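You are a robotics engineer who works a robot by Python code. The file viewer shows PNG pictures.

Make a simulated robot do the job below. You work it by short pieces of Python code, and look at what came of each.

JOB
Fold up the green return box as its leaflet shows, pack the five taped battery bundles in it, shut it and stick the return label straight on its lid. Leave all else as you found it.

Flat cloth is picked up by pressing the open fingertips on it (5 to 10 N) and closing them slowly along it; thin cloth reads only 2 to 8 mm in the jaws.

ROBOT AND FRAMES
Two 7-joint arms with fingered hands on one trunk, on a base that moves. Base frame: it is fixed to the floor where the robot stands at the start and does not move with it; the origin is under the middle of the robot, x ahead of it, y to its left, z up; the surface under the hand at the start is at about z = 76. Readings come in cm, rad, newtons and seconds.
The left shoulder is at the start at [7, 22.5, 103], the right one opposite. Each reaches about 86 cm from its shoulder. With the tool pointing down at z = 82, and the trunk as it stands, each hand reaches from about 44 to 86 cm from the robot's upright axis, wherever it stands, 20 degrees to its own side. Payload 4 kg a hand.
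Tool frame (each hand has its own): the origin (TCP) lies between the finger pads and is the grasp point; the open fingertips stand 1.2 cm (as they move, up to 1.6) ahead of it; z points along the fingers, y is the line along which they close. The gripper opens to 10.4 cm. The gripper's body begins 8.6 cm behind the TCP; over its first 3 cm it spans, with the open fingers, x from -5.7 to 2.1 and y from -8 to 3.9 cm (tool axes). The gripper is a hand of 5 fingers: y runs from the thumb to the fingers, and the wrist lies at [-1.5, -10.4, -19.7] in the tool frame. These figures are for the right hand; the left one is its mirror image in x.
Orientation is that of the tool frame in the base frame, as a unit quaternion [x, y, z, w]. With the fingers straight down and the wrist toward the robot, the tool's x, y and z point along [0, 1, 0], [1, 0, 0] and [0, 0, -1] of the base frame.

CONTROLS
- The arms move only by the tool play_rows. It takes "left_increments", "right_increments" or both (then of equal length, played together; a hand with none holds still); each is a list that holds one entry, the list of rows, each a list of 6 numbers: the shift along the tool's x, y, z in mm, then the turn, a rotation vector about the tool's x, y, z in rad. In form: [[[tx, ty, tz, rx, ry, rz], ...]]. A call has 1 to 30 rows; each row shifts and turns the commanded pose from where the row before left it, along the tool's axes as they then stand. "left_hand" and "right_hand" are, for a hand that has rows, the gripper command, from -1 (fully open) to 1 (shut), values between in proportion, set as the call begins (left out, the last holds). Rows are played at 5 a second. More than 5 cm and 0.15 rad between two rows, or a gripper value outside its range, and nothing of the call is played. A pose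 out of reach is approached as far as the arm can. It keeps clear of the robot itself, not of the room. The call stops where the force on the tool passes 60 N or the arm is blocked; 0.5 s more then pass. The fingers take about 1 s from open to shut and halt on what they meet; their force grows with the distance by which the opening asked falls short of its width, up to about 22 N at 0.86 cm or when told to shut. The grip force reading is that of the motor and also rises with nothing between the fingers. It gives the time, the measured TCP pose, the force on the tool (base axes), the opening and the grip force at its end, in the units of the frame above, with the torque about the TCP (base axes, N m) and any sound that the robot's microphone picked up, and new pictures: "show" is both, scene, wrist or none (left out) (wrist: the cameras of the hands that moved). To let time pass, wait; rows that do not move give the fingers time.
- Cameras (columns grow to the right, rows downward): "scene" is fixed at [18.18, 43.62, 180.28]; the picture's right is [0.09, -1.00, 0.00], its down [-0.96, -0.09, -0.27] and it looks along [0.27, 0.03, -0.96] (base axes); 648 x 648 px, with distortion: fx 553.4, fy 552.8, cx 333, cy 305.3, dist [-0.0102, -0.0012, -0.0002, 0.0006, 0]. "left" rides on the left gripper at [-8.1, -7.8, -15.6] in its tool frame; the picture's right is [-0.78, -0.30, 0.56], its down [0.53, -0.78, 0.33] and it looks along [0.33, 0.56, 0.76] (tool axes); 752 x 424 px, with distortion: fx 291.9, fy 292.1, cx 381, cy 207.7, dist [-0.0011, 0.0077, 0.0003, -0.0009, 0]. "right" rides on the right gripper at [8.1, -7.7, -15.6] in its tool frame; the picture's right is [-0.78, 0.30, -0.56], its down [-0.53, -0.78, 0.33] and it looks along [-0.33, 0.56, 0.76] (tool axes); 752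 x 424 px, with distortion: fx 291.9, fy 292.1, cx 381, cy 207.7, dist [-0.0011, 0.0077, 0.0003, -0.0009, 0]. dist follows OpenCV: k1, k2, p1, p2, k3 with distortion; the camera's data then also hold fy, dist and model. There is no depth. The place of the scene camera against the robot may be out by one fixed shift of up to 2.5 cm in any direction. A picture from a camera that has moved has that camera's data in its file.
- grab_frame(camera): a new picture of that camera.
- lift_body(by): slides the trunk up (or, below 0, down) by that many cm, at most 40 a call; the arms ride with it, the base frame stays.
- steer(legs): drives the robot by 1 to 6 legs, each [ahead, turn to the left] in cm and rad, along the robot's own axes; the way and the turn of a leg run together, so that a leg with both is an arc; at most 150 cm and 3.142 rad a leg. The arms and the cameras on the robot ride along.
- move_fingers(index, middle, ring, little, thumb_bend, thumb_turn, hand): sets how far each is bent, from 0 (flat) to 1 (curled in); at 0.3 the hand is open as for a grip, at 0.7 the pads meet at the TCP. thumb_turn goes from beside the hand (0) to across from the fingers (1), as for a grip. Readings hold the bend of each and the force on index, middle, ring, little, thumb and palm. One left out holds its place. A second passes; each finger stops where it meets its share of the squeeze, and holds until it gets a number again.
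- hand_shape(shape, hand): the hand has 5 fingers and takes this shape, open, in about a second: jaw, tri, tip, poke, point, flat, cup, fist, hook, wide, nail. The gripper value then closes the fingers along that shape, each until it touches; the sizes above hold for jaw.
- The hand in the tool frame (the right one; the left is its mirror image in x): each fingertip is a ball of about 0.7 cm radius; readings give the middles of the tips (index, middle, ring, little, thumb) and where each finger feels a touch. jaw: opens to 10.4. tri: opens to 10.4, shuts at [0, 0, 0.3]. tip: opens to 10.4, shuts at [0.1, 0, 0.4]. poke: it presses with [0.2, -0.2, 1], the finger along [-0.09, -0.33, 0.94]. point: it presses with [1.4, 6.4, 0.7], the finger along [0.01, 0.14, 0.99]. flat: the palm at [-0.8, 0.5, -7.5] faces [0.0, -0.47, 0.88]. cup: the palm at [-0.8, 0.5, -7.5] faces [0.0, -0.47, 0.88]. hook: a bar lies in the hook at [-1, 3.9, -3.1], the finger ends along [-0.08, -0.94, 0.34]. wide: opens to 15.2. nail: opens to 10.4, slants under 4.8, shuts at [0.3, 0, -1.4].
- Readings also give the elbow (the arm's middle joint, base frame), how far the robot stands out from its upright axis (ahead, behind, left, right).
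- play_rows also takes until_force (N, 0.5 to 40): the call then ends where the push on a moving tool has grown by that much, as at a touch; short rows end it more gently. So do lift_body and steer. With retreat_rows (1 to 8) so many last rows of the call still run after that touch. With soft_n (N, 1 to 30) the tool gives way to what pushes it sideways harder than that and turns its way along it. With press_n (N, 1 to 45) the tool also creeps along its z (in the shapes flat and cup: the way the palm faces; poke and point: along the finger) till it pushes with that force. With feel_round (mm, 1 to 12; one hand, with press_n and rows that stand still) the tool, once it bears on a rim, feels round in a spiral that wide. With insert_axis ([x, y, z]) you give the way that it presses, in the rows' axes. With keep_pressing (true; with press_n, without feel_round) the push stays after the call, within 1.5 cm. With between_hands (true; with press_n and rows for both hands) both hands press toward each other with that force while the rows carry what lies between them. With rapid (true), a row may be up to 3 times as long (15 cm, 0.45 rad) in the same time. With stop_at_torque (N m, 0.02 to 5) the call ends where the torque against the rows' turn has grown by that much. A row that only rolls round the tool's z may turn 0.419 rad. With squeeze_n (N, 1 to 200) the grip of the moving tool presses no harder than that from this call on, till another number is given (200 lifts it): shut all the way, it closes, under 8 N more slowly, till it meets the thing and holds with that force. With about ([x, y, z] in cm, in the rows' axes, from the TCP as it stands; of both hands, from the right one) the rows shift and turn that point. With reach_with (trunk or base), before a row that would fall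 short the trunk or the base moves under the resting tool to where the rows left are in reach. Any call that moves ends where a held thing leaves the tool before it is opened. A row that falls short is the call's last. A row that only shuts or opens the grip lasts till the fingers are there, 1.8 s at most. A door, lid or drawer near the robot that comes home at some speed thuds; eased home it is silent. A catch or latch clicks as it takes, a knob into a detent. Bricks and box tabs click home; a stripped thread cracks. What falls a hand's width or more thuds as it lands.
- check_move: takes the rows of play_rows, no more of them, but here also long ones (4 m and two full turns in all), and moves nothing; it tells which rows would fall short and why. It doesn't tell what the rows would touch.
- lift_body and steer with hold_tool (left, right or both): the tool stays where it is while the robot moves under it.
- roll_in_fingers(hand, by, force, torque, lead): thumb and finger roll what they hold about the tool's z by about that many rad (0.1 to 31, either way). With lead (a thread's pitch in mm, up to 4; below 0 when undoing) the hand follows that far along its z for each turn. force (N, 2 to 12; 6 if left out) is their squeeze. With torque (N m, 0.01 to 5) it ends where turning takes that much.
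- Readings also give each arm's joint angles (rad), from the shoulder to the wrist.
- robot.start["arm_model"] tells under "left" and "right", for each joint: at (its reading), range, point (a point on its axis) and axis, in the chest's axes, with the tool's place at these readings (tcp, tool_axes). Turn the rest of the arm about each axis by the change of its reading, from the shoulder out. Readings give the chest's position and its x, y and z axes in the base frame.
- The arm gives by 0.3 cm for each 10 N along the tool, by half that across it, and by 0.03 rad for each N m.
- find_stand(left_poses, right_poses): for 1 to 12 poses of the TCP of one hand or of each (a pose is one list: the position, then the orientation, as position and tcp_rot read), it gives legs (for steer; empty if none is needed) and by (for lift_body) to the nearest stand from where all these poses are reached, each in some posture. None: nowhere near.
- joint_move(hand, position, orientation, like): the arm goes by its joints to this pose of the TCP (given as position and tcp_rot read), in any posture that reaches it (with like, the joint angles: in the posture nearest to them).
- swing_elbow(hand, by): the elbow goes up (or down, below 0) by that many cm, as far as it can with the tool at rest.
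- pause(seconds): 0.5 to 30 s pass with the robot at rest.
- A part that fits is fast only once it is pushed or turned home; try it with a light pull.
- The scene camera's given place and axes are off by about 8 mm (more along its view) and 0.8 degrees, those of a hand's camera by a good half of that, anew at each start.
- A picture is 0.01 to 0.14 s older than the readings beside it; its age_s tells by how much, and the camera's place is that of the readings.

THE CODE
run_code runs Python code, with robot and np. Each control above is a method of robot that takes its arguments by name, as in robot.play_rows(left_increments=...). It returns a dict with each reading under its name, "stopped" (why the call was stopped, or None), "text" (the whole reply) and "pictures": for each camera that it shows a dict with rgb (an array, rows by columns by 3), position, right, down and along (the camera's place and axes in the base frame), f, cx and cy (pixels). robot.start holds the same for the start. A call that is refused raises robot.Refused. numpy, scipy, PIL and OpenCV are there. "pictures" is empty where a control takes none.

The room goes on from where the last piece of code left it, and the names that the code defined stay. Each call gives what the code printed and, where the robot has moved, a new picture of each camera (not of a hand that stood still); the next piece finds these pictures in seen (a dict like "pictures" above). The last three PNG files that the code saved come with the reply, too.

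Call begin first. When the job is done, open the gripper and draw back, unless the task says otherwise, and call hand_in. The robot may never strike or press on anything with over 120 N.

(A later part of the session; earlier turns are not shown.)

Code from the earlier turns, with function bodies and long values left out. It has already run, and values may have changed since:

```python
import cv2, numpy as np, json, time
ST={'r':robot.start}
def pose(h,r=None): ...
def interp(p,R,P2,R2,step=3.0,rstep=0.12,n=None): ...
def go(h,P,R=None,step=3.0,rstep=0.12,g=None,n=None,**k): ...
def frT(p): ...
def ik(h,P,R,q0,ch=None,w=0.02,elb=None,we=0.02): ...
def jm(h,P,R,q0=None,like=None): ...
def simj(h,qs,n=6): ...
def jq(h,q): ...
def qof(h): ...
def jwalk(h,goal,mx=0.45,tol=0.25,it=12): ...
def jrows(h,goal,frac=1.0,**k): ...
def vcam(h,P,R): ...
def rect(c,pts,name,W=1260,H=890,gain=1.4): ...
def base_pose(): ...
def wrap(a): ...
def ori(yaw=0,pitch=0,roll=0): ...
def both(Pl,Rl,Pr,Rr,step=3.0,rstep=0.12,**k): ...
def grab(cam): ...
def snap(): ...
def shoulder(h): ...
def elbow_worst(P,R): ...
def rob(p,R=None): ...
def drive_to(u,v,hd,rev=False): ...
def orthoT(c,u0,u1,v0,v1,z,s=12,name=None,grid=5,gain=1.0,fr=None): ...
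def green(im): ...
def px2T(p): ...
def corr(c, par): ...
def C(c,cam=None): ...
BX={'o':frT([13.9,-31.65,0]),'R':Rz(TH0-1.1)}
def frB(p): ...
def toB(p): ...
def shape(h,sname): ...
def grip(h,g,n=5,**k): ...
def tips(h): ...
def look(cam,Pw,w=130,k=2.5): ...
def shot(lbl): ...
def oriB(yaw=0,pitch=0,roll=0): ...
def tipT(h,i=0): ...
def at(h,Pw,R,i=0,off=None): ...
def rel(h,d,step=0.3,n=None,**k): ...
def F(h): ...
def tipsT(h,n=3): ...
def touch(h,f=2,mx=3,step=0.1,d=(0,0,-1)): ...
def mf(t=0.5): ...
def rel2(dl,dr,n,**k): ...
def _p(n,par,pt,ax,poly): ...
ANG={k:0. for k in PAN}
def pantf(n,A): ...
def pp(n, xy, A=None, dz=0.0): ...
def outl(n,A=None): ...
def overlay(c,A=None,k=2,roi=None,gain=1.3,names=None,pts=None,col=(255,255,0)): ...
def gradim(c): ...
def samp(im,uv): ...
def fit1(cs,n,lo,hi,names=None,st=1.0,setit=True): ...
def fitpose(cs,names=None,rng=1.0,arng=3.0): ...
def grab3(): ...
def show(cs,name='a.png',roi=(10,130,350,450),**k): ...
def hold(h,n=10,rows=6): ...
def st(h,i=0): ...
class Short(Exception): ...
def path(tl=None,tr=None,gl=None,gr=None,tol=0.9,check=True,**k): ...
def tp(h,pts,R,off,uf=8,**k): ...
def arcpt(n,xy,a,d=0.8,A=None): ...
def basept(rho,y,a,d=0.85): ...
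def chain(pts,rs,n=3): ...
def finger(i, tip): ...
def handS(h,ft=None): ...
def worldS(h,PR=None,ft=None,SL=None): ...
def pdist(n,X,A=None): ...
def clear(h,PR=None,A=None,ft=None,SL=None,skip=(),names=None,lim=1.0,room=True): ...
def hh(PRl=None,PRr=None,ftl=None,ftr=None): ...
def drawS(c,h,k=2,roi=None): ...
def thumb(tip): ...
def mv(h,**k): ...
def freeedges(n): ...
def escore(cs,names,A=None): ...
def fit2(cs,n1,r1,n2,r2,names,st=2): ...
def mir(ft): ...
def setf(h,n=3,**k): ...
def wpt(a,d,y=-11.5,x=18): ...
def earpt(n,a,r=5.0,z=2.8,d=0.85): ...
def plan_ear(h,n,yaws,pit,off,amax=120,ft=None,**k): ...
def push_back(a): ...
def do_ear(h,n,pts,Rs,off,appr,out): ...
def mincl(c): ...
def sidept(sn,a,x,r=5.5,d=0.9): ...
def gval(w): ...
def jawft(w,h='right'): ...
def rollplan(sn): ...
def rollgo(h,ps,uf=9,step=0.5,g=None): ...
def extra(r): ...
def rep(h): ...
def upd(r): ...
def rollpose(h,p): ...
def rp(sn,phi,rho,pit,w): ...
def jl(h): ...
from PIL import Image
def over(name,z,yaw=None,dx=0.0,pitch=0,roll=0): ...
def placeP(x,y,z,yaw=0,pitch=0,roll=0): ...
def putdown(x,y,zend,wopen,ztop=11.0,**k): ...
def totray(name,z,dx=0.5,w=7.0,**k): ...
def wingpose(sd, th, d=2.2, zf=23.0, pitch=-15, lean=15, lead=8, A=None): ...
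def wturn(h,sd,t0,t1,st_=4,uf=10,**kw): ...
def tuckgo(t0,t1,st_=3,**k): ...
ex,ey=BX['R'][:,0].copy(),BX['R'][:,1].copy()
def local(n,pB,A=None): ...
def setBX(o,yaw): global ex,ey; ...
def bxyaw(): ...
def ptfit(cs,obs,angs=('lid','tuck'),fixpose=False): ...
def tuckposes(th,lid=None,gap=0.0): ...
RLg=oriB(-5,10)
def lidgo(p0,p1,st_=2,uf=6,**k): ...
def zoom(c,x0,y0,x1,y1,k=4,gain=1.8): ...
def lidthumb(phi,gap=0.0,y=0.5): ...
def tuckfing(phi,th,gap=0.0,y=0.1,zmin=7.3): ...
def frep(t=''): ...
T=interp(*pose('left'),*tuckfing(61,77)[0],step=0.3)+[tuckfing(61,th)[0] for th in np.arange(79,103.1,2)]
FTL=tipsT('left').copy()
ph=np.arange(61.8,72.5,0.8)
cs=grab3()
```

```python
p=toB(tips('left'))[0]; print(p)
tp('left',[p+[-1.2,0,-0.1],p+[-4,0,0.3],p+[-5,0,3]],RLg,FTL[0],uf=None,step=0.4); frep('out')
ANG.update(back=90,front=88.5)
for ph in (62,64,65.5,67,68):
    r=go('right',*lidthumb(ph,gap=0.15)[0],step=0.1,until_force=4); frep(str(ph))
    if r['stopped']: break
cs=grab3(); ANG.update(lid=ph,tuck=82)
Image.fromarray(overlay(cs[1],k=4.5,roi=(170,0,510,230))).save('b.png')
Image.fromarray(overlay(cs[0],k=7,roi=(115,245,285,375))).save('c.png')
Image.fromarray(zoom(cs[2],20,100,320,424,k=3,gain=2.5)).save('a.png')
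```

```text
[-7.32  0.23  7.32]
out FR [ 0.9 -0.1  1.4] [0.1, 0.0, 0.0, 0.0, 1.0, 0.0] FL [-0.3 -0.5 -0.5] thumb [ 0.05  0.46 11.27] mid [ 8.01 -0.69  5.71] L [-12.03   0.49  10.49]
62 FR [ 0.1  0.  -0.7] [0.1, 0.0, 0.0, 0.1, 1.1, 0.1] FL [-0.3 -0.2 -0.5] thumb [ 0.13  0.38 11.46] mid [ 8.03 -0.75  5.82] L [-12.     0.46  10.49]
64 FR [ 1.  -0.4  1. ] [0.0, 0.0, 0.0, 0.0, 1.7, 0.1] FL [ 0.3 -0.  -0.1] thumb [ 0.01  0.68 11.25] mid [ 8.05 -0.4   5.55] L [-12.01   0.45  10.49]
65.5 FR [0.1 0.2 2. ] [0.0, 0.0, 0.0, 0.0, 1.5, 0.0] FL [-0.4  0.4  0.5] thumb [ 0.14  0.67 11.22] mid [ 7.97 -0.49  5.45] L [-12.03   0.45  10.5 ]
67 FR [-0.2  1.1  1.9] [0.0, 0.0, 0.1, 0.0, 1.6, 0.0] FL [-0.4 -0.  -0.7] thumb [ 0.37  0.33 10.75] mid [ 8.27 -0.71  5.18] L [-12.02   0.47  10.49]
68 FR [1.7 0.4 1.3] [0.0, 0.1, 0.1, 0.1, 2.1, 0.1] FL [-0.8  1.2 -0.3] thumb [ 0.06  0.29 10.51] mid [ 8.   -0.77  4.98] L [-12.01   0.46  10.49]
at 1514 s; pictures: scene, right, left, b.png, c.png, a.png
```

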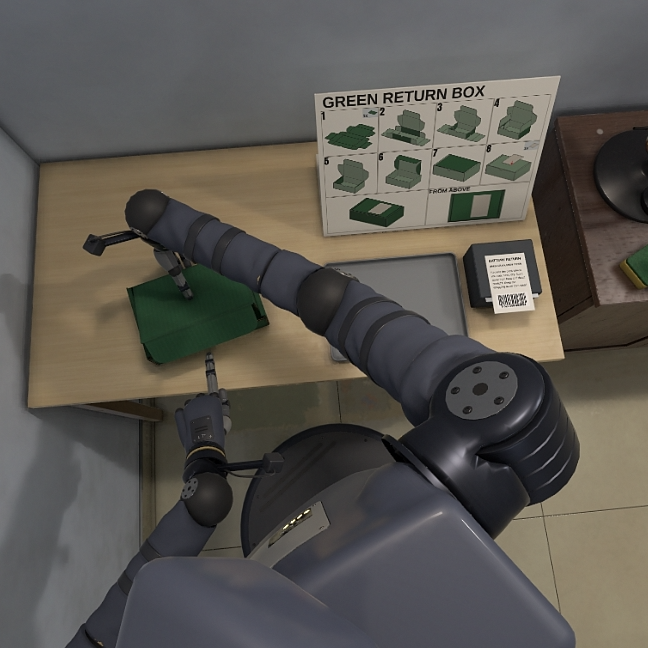

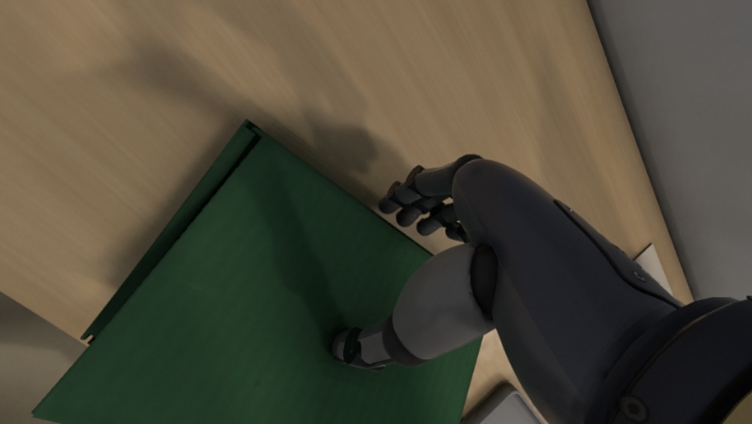

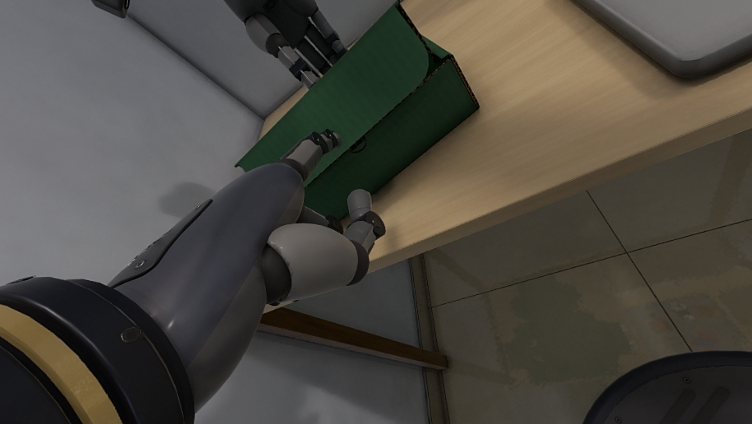

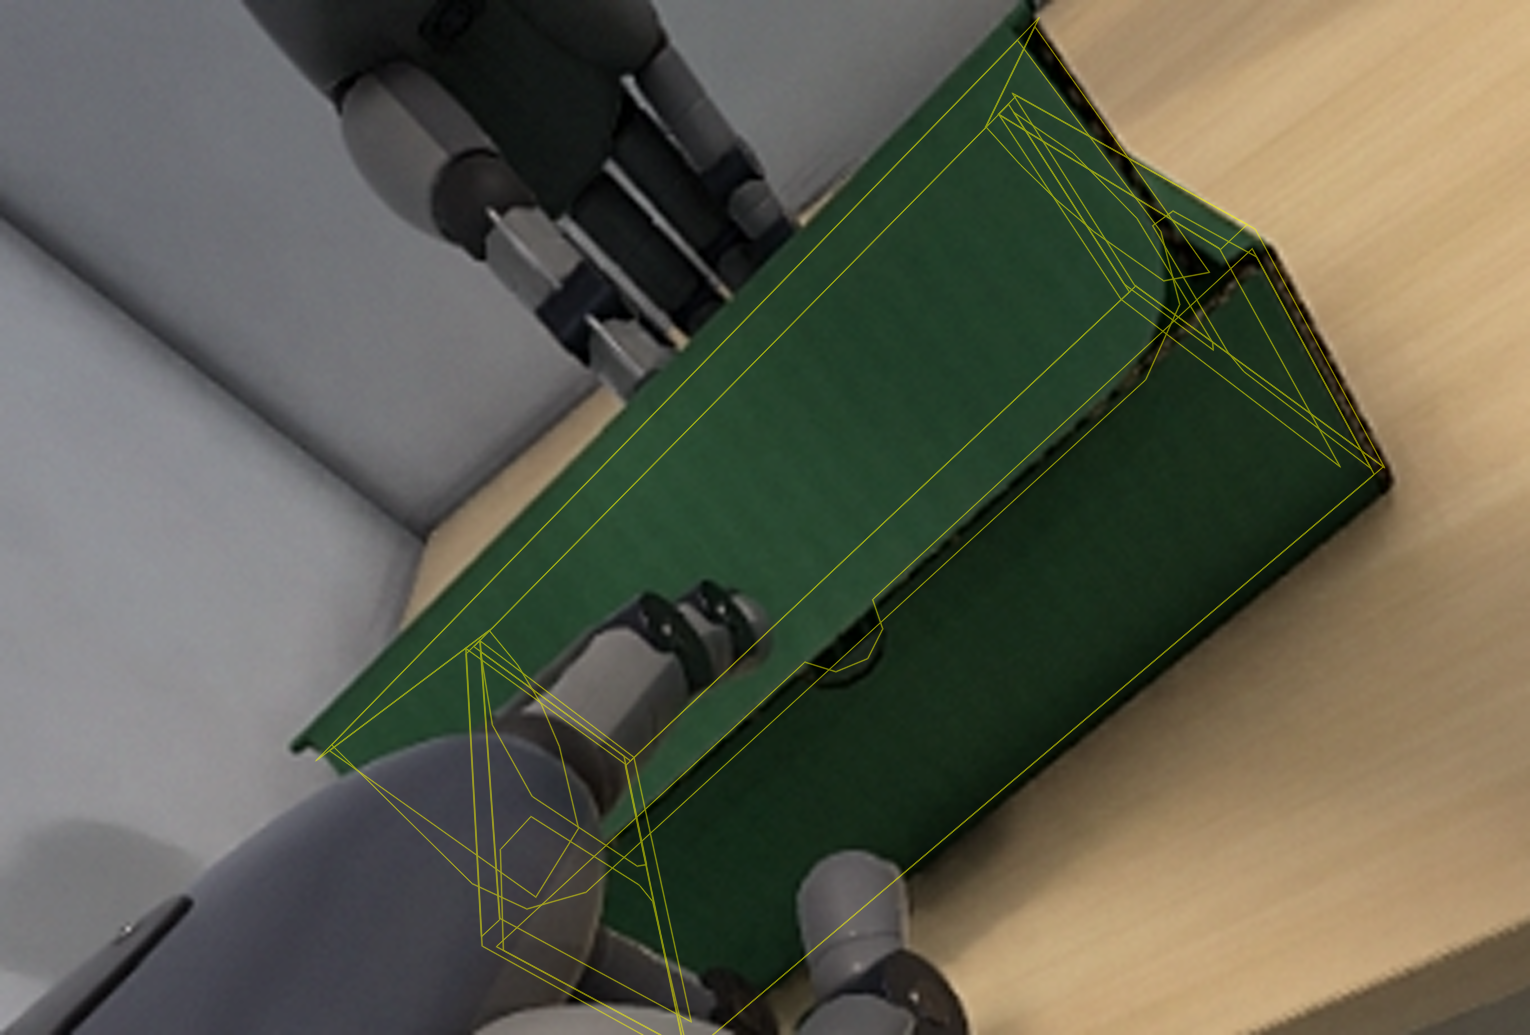

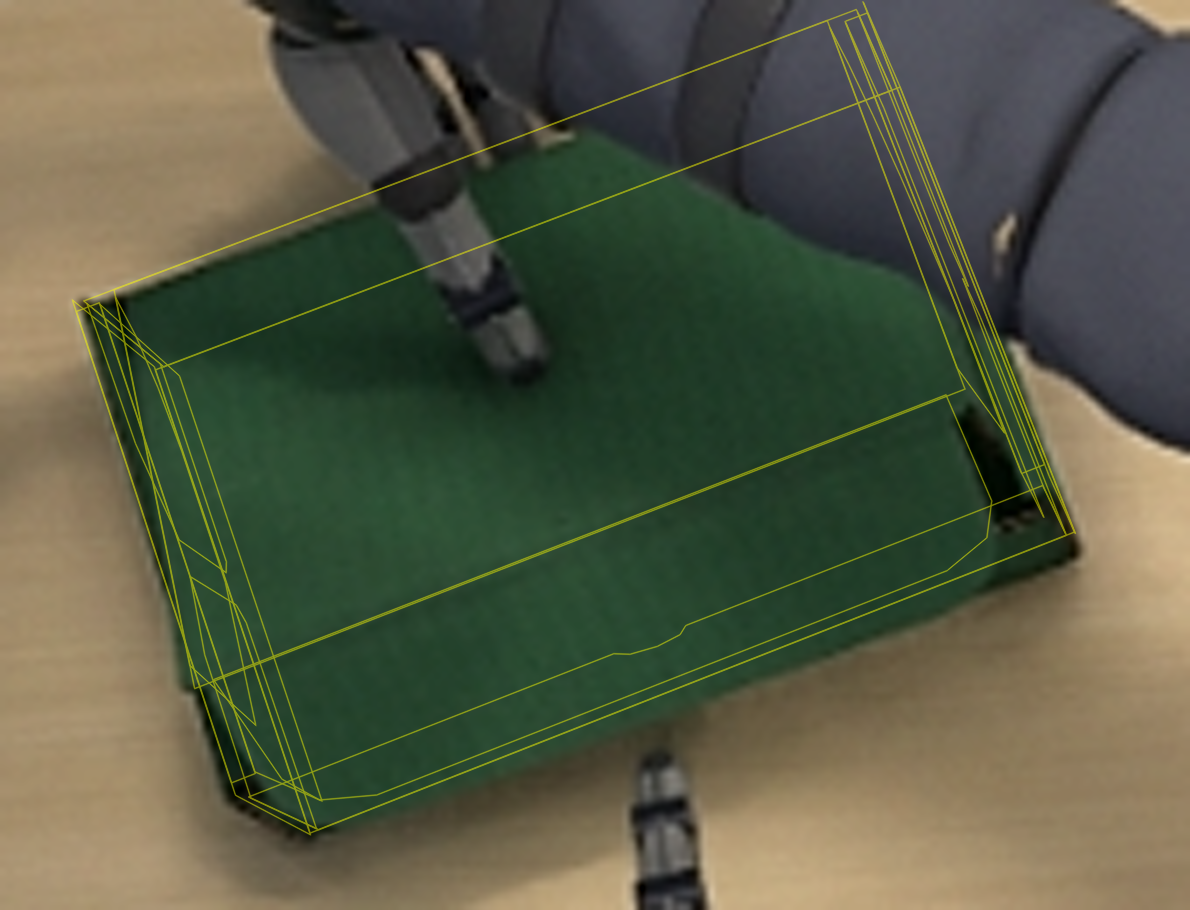

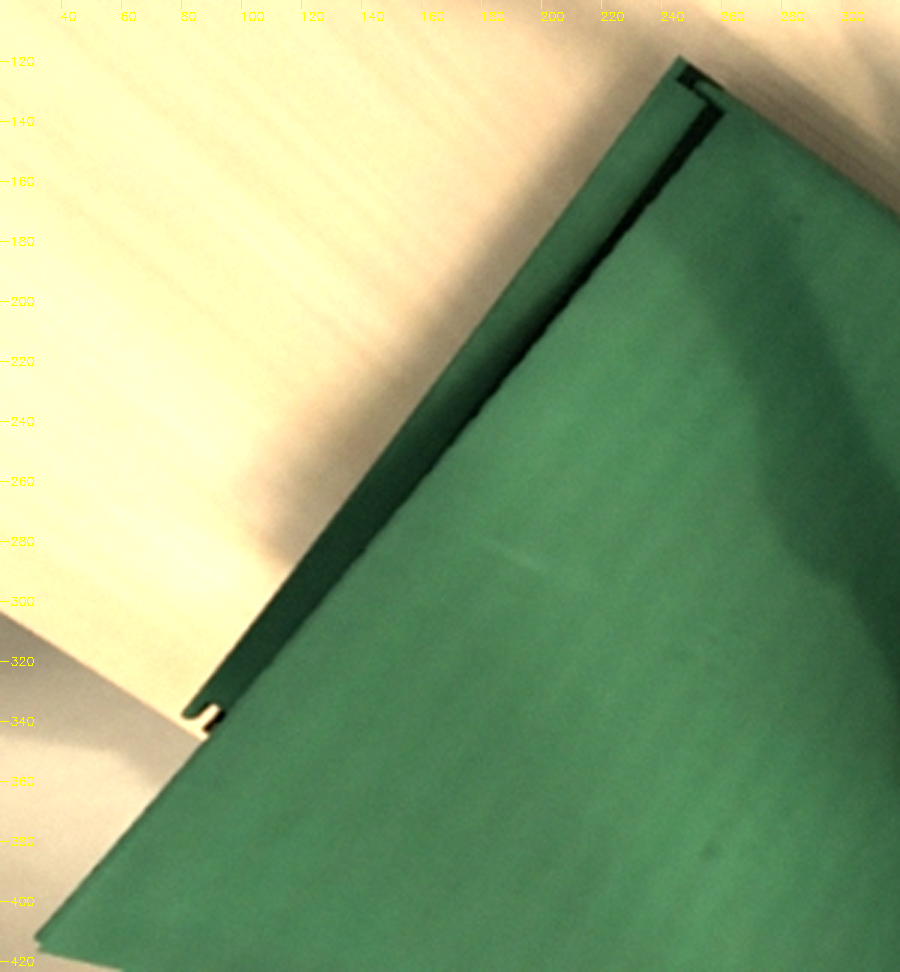

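```python
ANG.update(lid=66,tuck=79,front=87.5)
ptfit(cs,[(1,'front',[-13.6,-11.05],(450.5,56.5)),(1,'front',[-7.2,-11.05],(478,108)),(1,'front',[-12.6,0],(360,150.5)),(1,'lid',[27.65,10.2],(236,166)),(1,'lid',[27.65,-10.2],(399,2)),
 (2,'back',[13.7,11.05],(250,124)),(2,'lid',[27.65,10.2],(34,413)),(0,'back',[13.7,11.05],(127,288)),(0,'lid',[27.65,10.2],(141.5,342.5)),(0,'front',[-7.2,11.05],(158.5,363)),(0,'front',[-7.2,-11.05],(268,323))],angs=('back','lid'))
print(local('lid',toB(tips('right'))[4])-[13.7,0,0])
go('right',*lidthumb(62.5,gap=0.15)[0],step=0.15); frep('lid')
def tuckfing(phi,th,gap=0.0,y=0.1,zmin=7.3,Lm=4.2):
    A=dict(ANG); A['lid']=phi; A['tuck']=th
    for L in np.arange(Lm,2,-0.05):
        p=np.array(pp('tuck',[27.6+L,y],A,dz=-0.85-gap)).reshape(3)
        if p[2]>=zmin: break
    return at('left',frB(p),RLg,off=FTL[0]),A,p,L
FTL=tipsT('left').copy()
T=interp(*pose('left'),*tuckfing(62.5,80,gap=0.3)[0],step=0.5)+[tuckfing(62.5,th)[0] for th in np.arange(80,107.1,3)]
path(tl=T); frep('tuck'); print(tipsT('left')[0],FTL[0])
cs=grab3(); ANG.update(lid=62.5,tuck=106)
Image.fromarray(overlay(cs[1],k=4.5,roi=(170,0,510,230))).save('b.png')
Image.fromarray(overlay(cs[0],k=7,roi=(115,245,285,375))).save('c.png')
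```

```text
T [ 15.88 -35.44   0.  ] yaw 14.3 {'back': 91.9, 'lid': 64.2} res [ 0.2  1.3 -0.7 -0.2  2.7 -2.3 -0.4  0.4  0.8 -2.1 -1.1  1.  -0.5 -2.3  1.5 -0.4 -0.1  0.   1.1 -0.1 -0.5  0.8]
[ 7.65  0.44 -0.84]
lid FR [ 0.7  0.7 -0.5] [0.0, 0.0, 0.0, 0.0, 0.8, 0.0] FL [-0.3  0.4 -0.6] thumb [-0.14  0.48 11.17] mid [ 7.83 -0.29  5.5 ] L [-11.75   0.26  10.49]
tuck FR [ 0.7 -0.4 -0.5] [0.3, 0.0, 0.0, 0.0, 0.1, 0.0] FL [-2.9 -0.2  1.5] thumb [-0.02  0.44 11.12] mid [ 7.77 -0.32  5.49] L [-7.39  0.32  8.25]
[-1.24  9.8  -2.78] [-1.19  9.61 -2.54]
at 1522 s; pictures: scene, right, left, b.png, c.png
```

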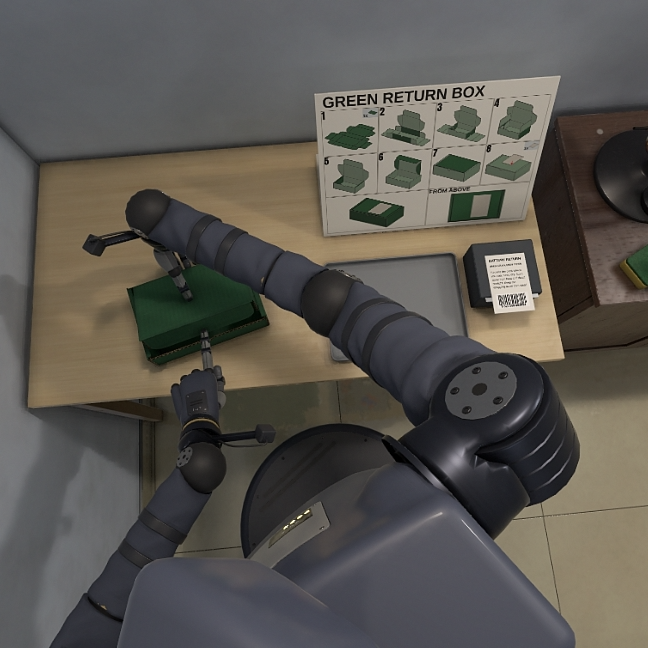

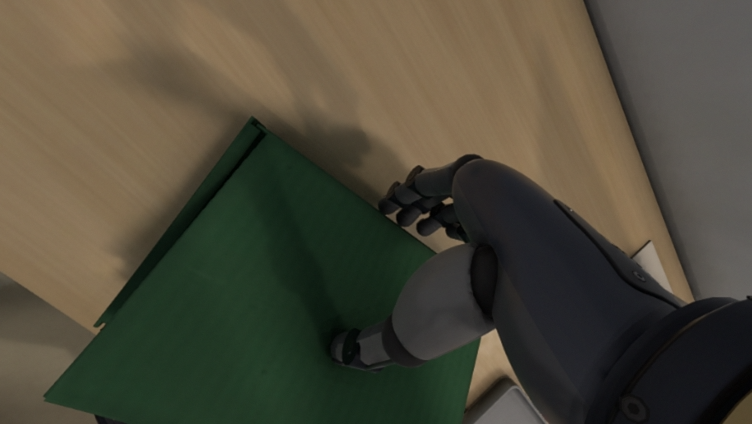

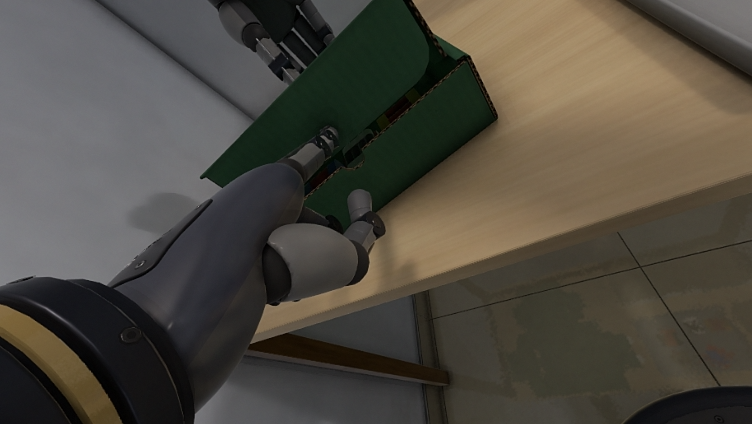

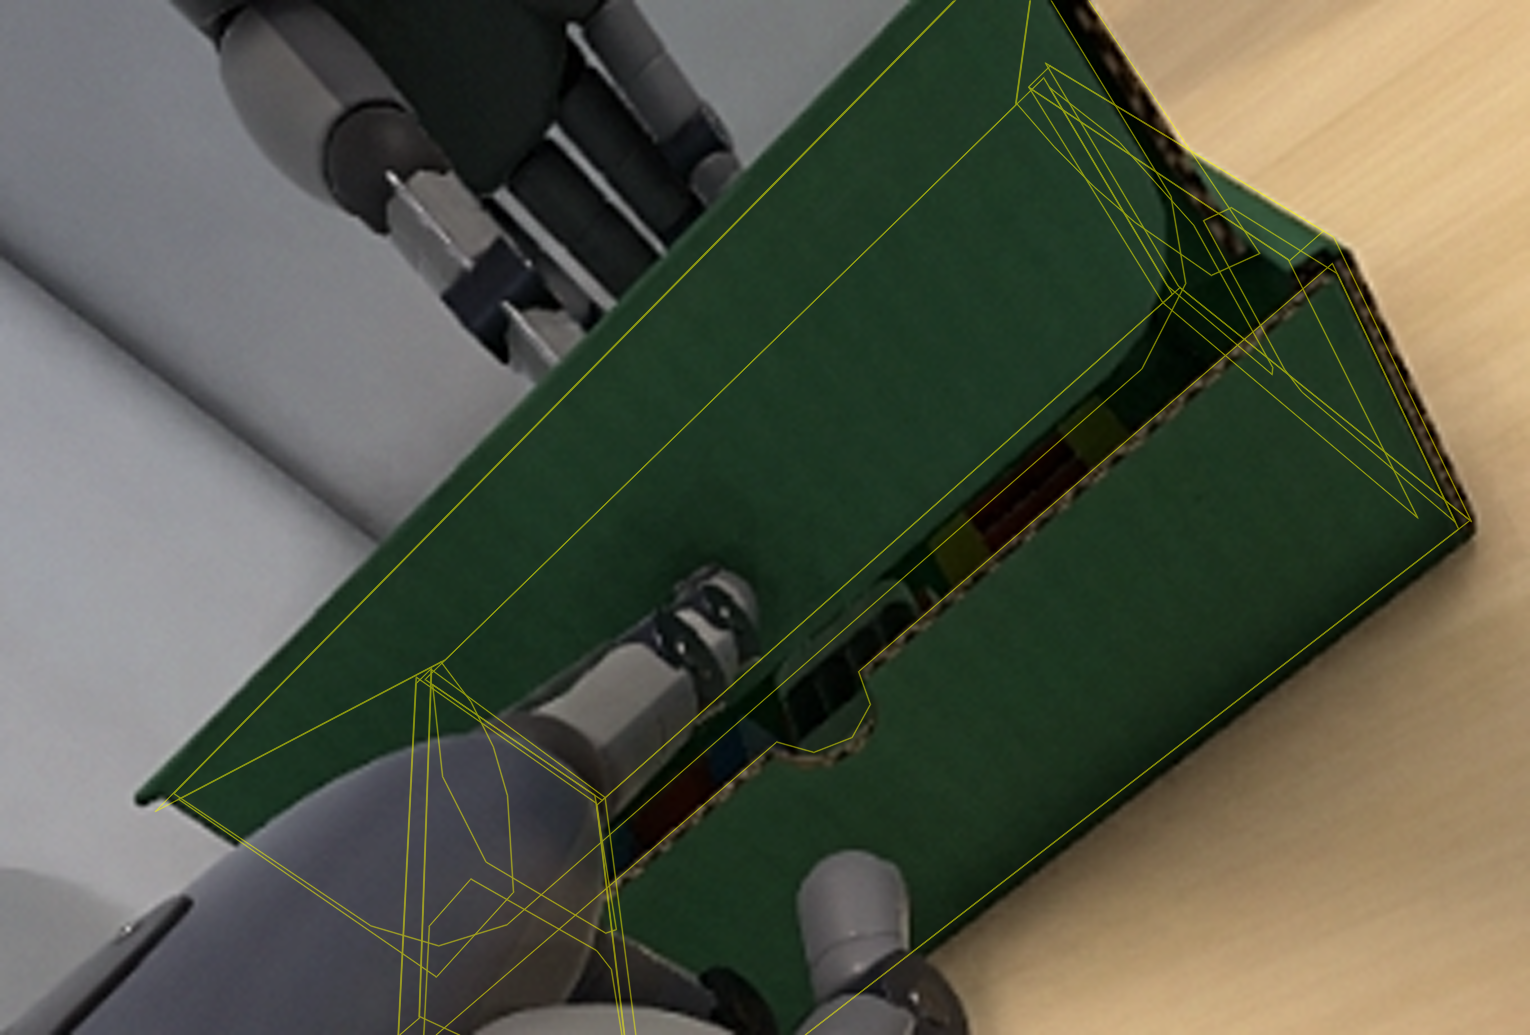

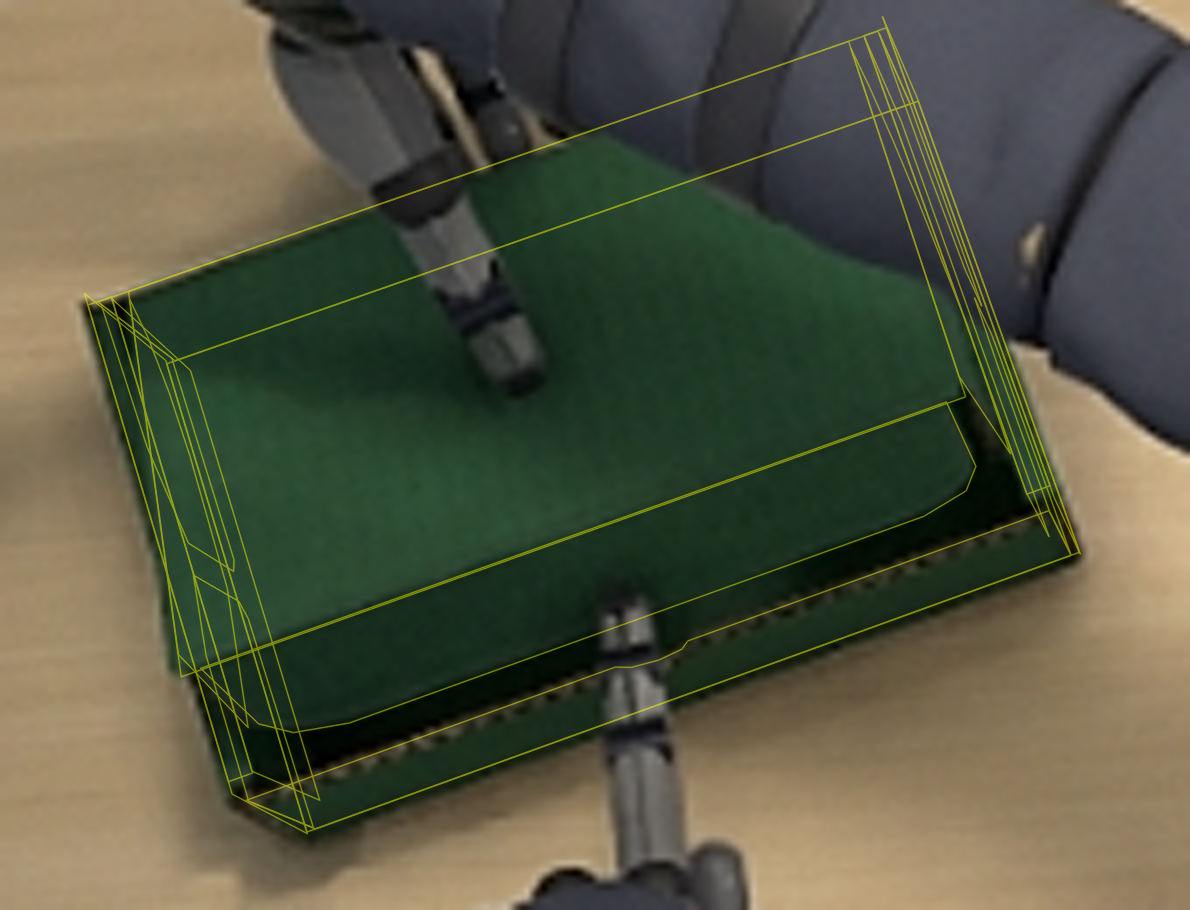

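```python
r=rel2(ex*0.2+np.array([0,0,-0.55]),ex*0.0+np.array([0,0,-0.6]),6,until_force=7); print(r['stopped']); frep('a')
if not r['stopped']:
    r=rel2(np.array([0,0,-0.15]),np.array([0,0,-0.7]),7,until_force=7); print(r['stopped']); frep('b')
cs=grab3(); ANG.update(lid=71,tuck=104)
Image.fromarray(zoom(cs[1],170,0,510,230,k=4.5)).save('b.png')
Image.fromarray(zoom(cs[0],115,245,285,375,k=7)).save('c.png')
```

```text
None
a FR [0.8 0.2 3. ] [0.0, 0.0, 0.0, 0.1, 3.4, 0.1] FL [-3.1  0.8 -0.9] thumb [-0.04  0.46 10.68] mid [ 7.86 -0.45  5.  ] L [-6.91  0.01  8.4 ]
None
b FR [-0.2 -0.5  3.6] [0.7, 0.3, 0.0, 0.0, 1.7, 0.1] FL [-1.5 -0.1  0.3] thumb [0.38 0.59 9.81] mid [ 7.87 -0.37  4.37] L [-7.12  0.14  7.67]
at 1526 s; pictures: scene, right, left, b.png, c.png
```

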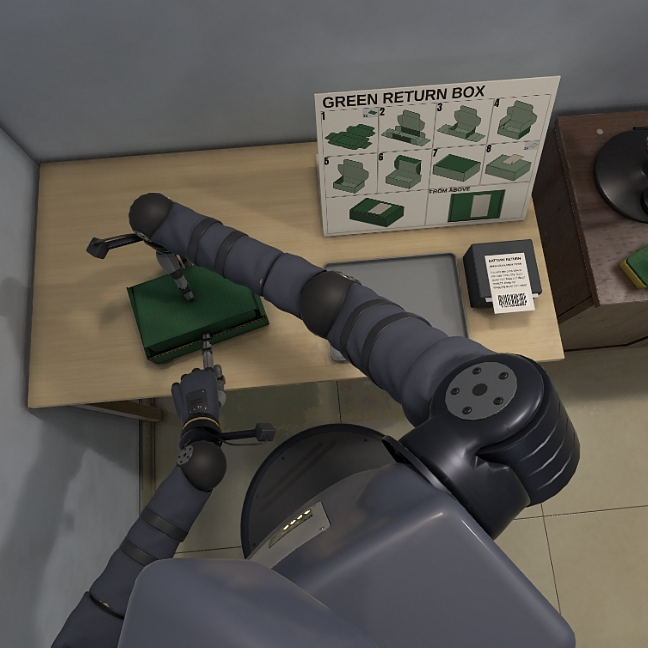

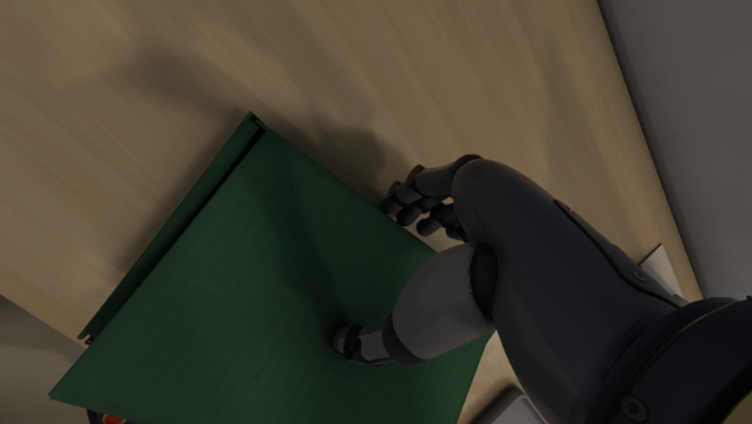

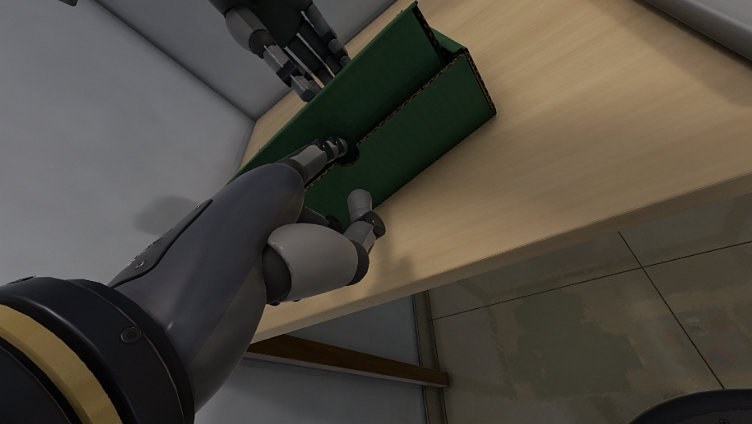

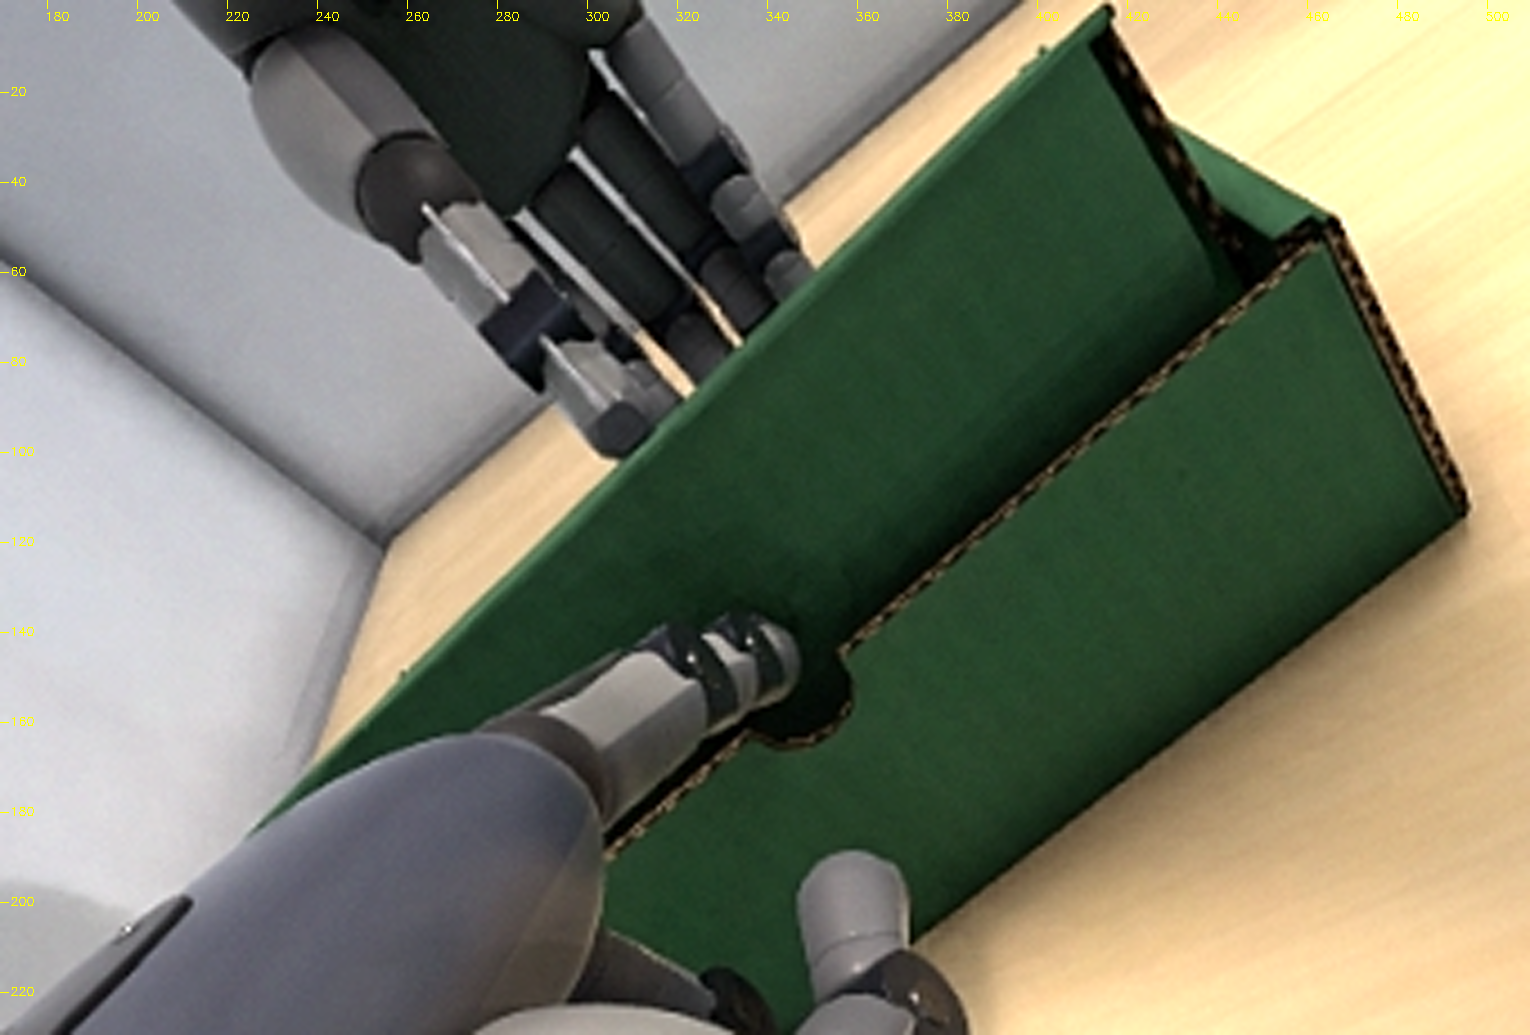

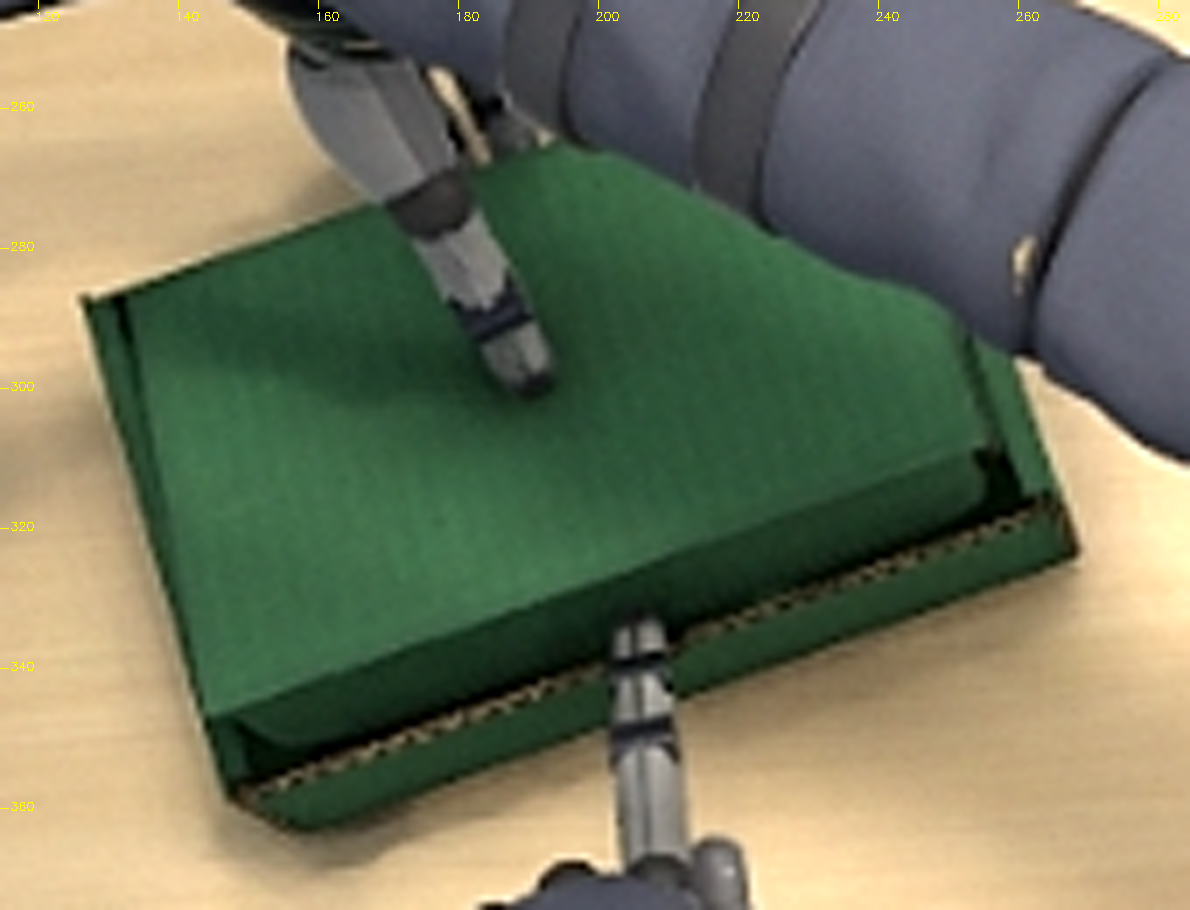

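```python
p=toB(tips('left'))[0]
tp('left',[p+[-1.5,0,0.3],p+[-5,0,2.5]],RLg,FTL[0],uf=None,step=0.4); frep('out')
FTR=tipsT('right').copy(); p=toB(tips('right'))[4]
tp('right',[[0.1,0.5,9.2],[-0.3,0.5,8.5]],[oriB(0,-29),oriB(0,-22)],FTR[4],uf=10,step=0.12,rstep=0.02); frep('a')
r=rel('right',[0,0,-0.7],step=0.08,until_force=6); print(r['stopped']); frep('b')
cs=grab3()
Image.fromarray(zoom(cs[1],170,0,510,230,k=4.5)).save('b.png')
Image.fromarray(zoom(cs[0],115,245,285,375,k=7)).save('c.png')
```

```text
out FR [ 1.9 -0.8  2.5] [0.4, 0.2, 0.0, 0.1, 1.8, 0.1] FL [ 0.2  0.7 -0.3] thumb [0.04 0.5  9.93] mid [ 7.88 -0.34  4.35] L [-11.94   0.21  10.18]
a FR [ 1.1 -1.   3.2] [0.0, 0.1, 0.0, 0.0, 2.3, 0.0] FL [-1.   0.5  0.6] thumb [-0.29  0.61  8.49] mid [ 8.47 -0.49  4.81] L [-12.09   0.19   9.96]
None
b FR [1.4 0.6 1.9] [0.0, 0.0, 0.0, 0.1, 2.1, 0.0] FL [-0.6 -0.1 -0.1] thumb [-0.26  0.46  7.72] mid [ 8.6  -0.62  3.94] L [-12.09   0.19   9.96]
at 1537 s; pictures: scene, right, left, b.png, c.png
```

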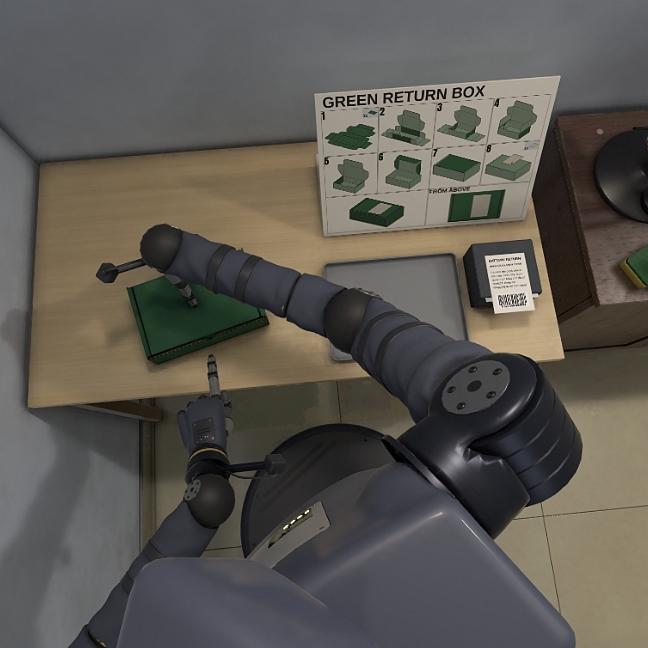

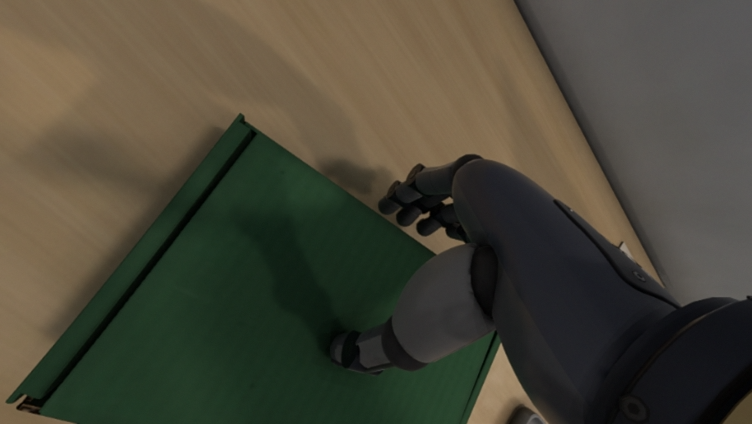

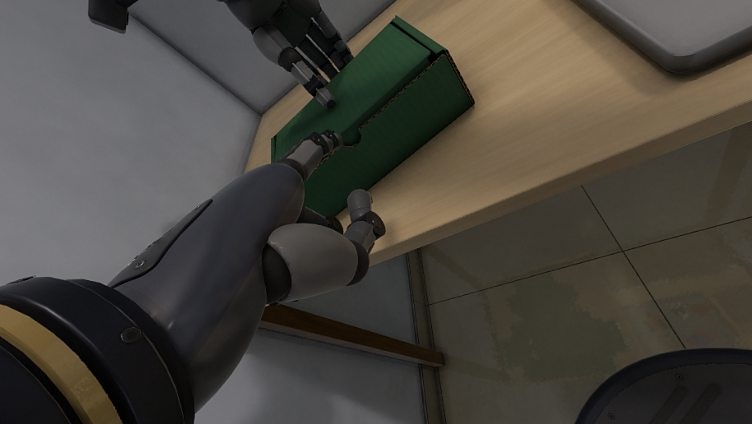

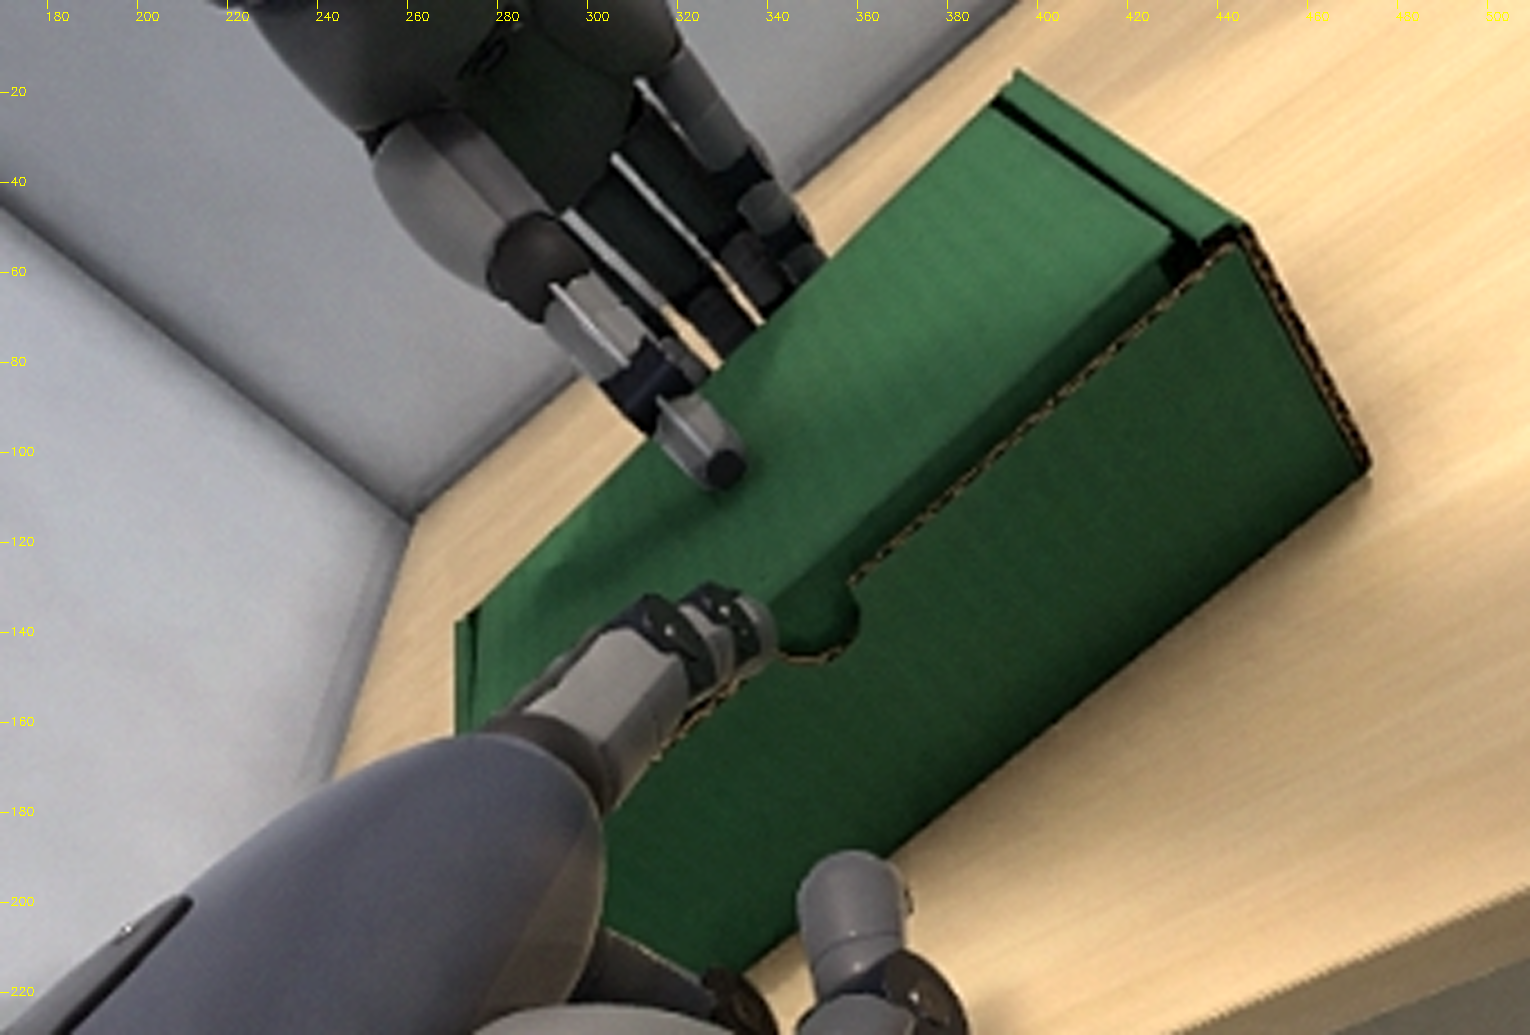

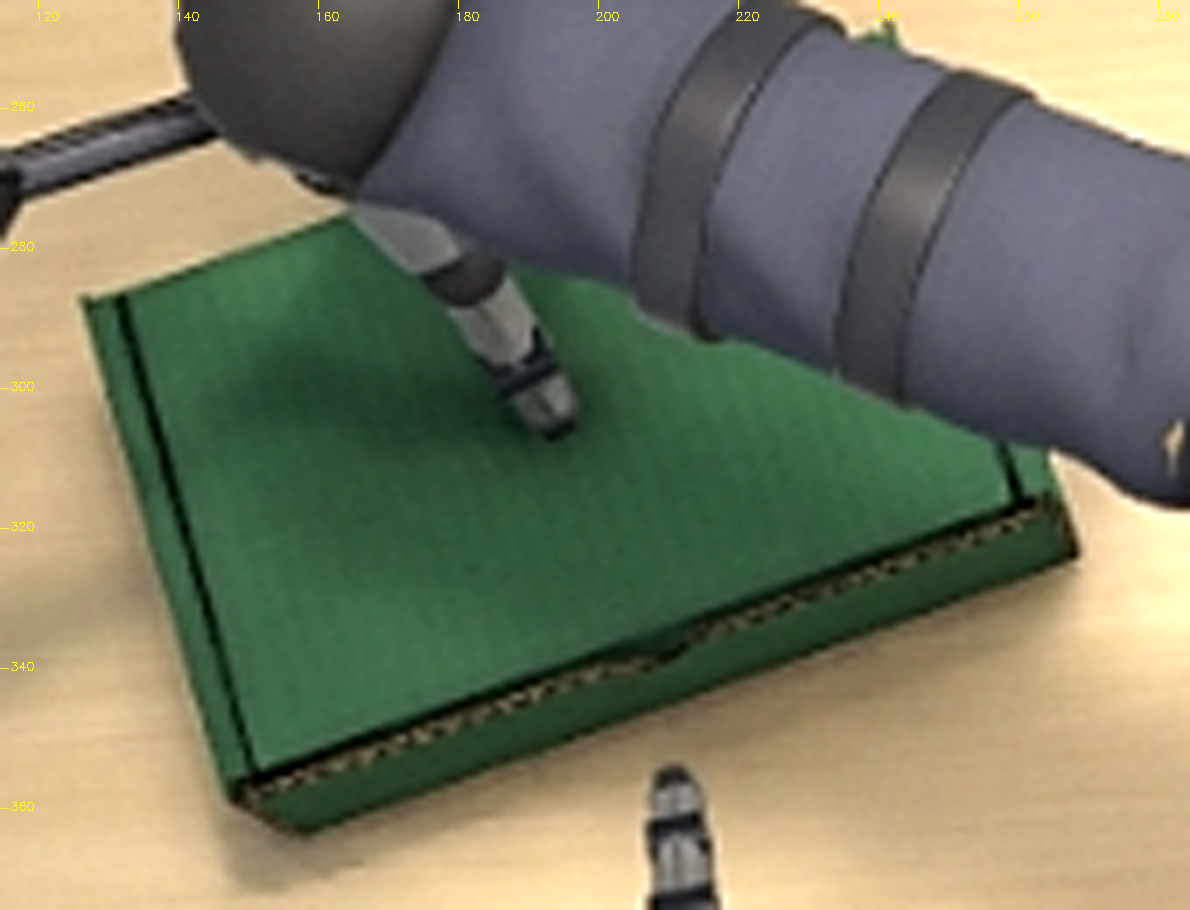

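```python
r=rel('right',[0,0,-0.9],step=0.06,until_force=6); print(r['stopped']); frep('home')
upd(robot.pause(seconds=5)); frep('held')
c1=grab('left')
rel('right',[0,0,1.0],step=0.1); frep('up1'); rel('right',[0,0,3.0],step=0.5)
upd(robot.pause(seconds=2))
cs=grab3()
Image.fromarray(np.hstack([zoom(c1,300,0,510,180,k=4.5),zoom(cs[1],300,0,510,180,k=4.5)])).save('b.png')
```

```text
None
home FR [0.3 1.2 5.7] [0.0, 0.0, 0.1, 0.0, 5.2, 0.2] FL [-0.2  0.3 -0.3] thumb [-0.36  0.41  6.91] mid [ 8.62 -0.65  3.18] L [-12.11   0.19   9.99]
held FR [-0.2 -0.   6.1] [0.1, 0.0, 0.1, 0.0, 5.8, 0.0] FL [-0.6 -0.4 -0.3] thumb [-0.15  0.57  7.17] mid [ 8.65 -0.48  3.41] L [-12.13   0.18  10.  ]
up1 FR [0.4 0.3 0.7] [0.1, 0.1, 0.0, 0.0, 0.1, 0.0] FL [0.1 0.4 1.1] thumb [-0.26  0.33  7.81] mid [ 8.56 -0.73  4.1 ] L [-12.06   0.15   9.99]
at 1551 s; pictures: scene, right, b.png
```

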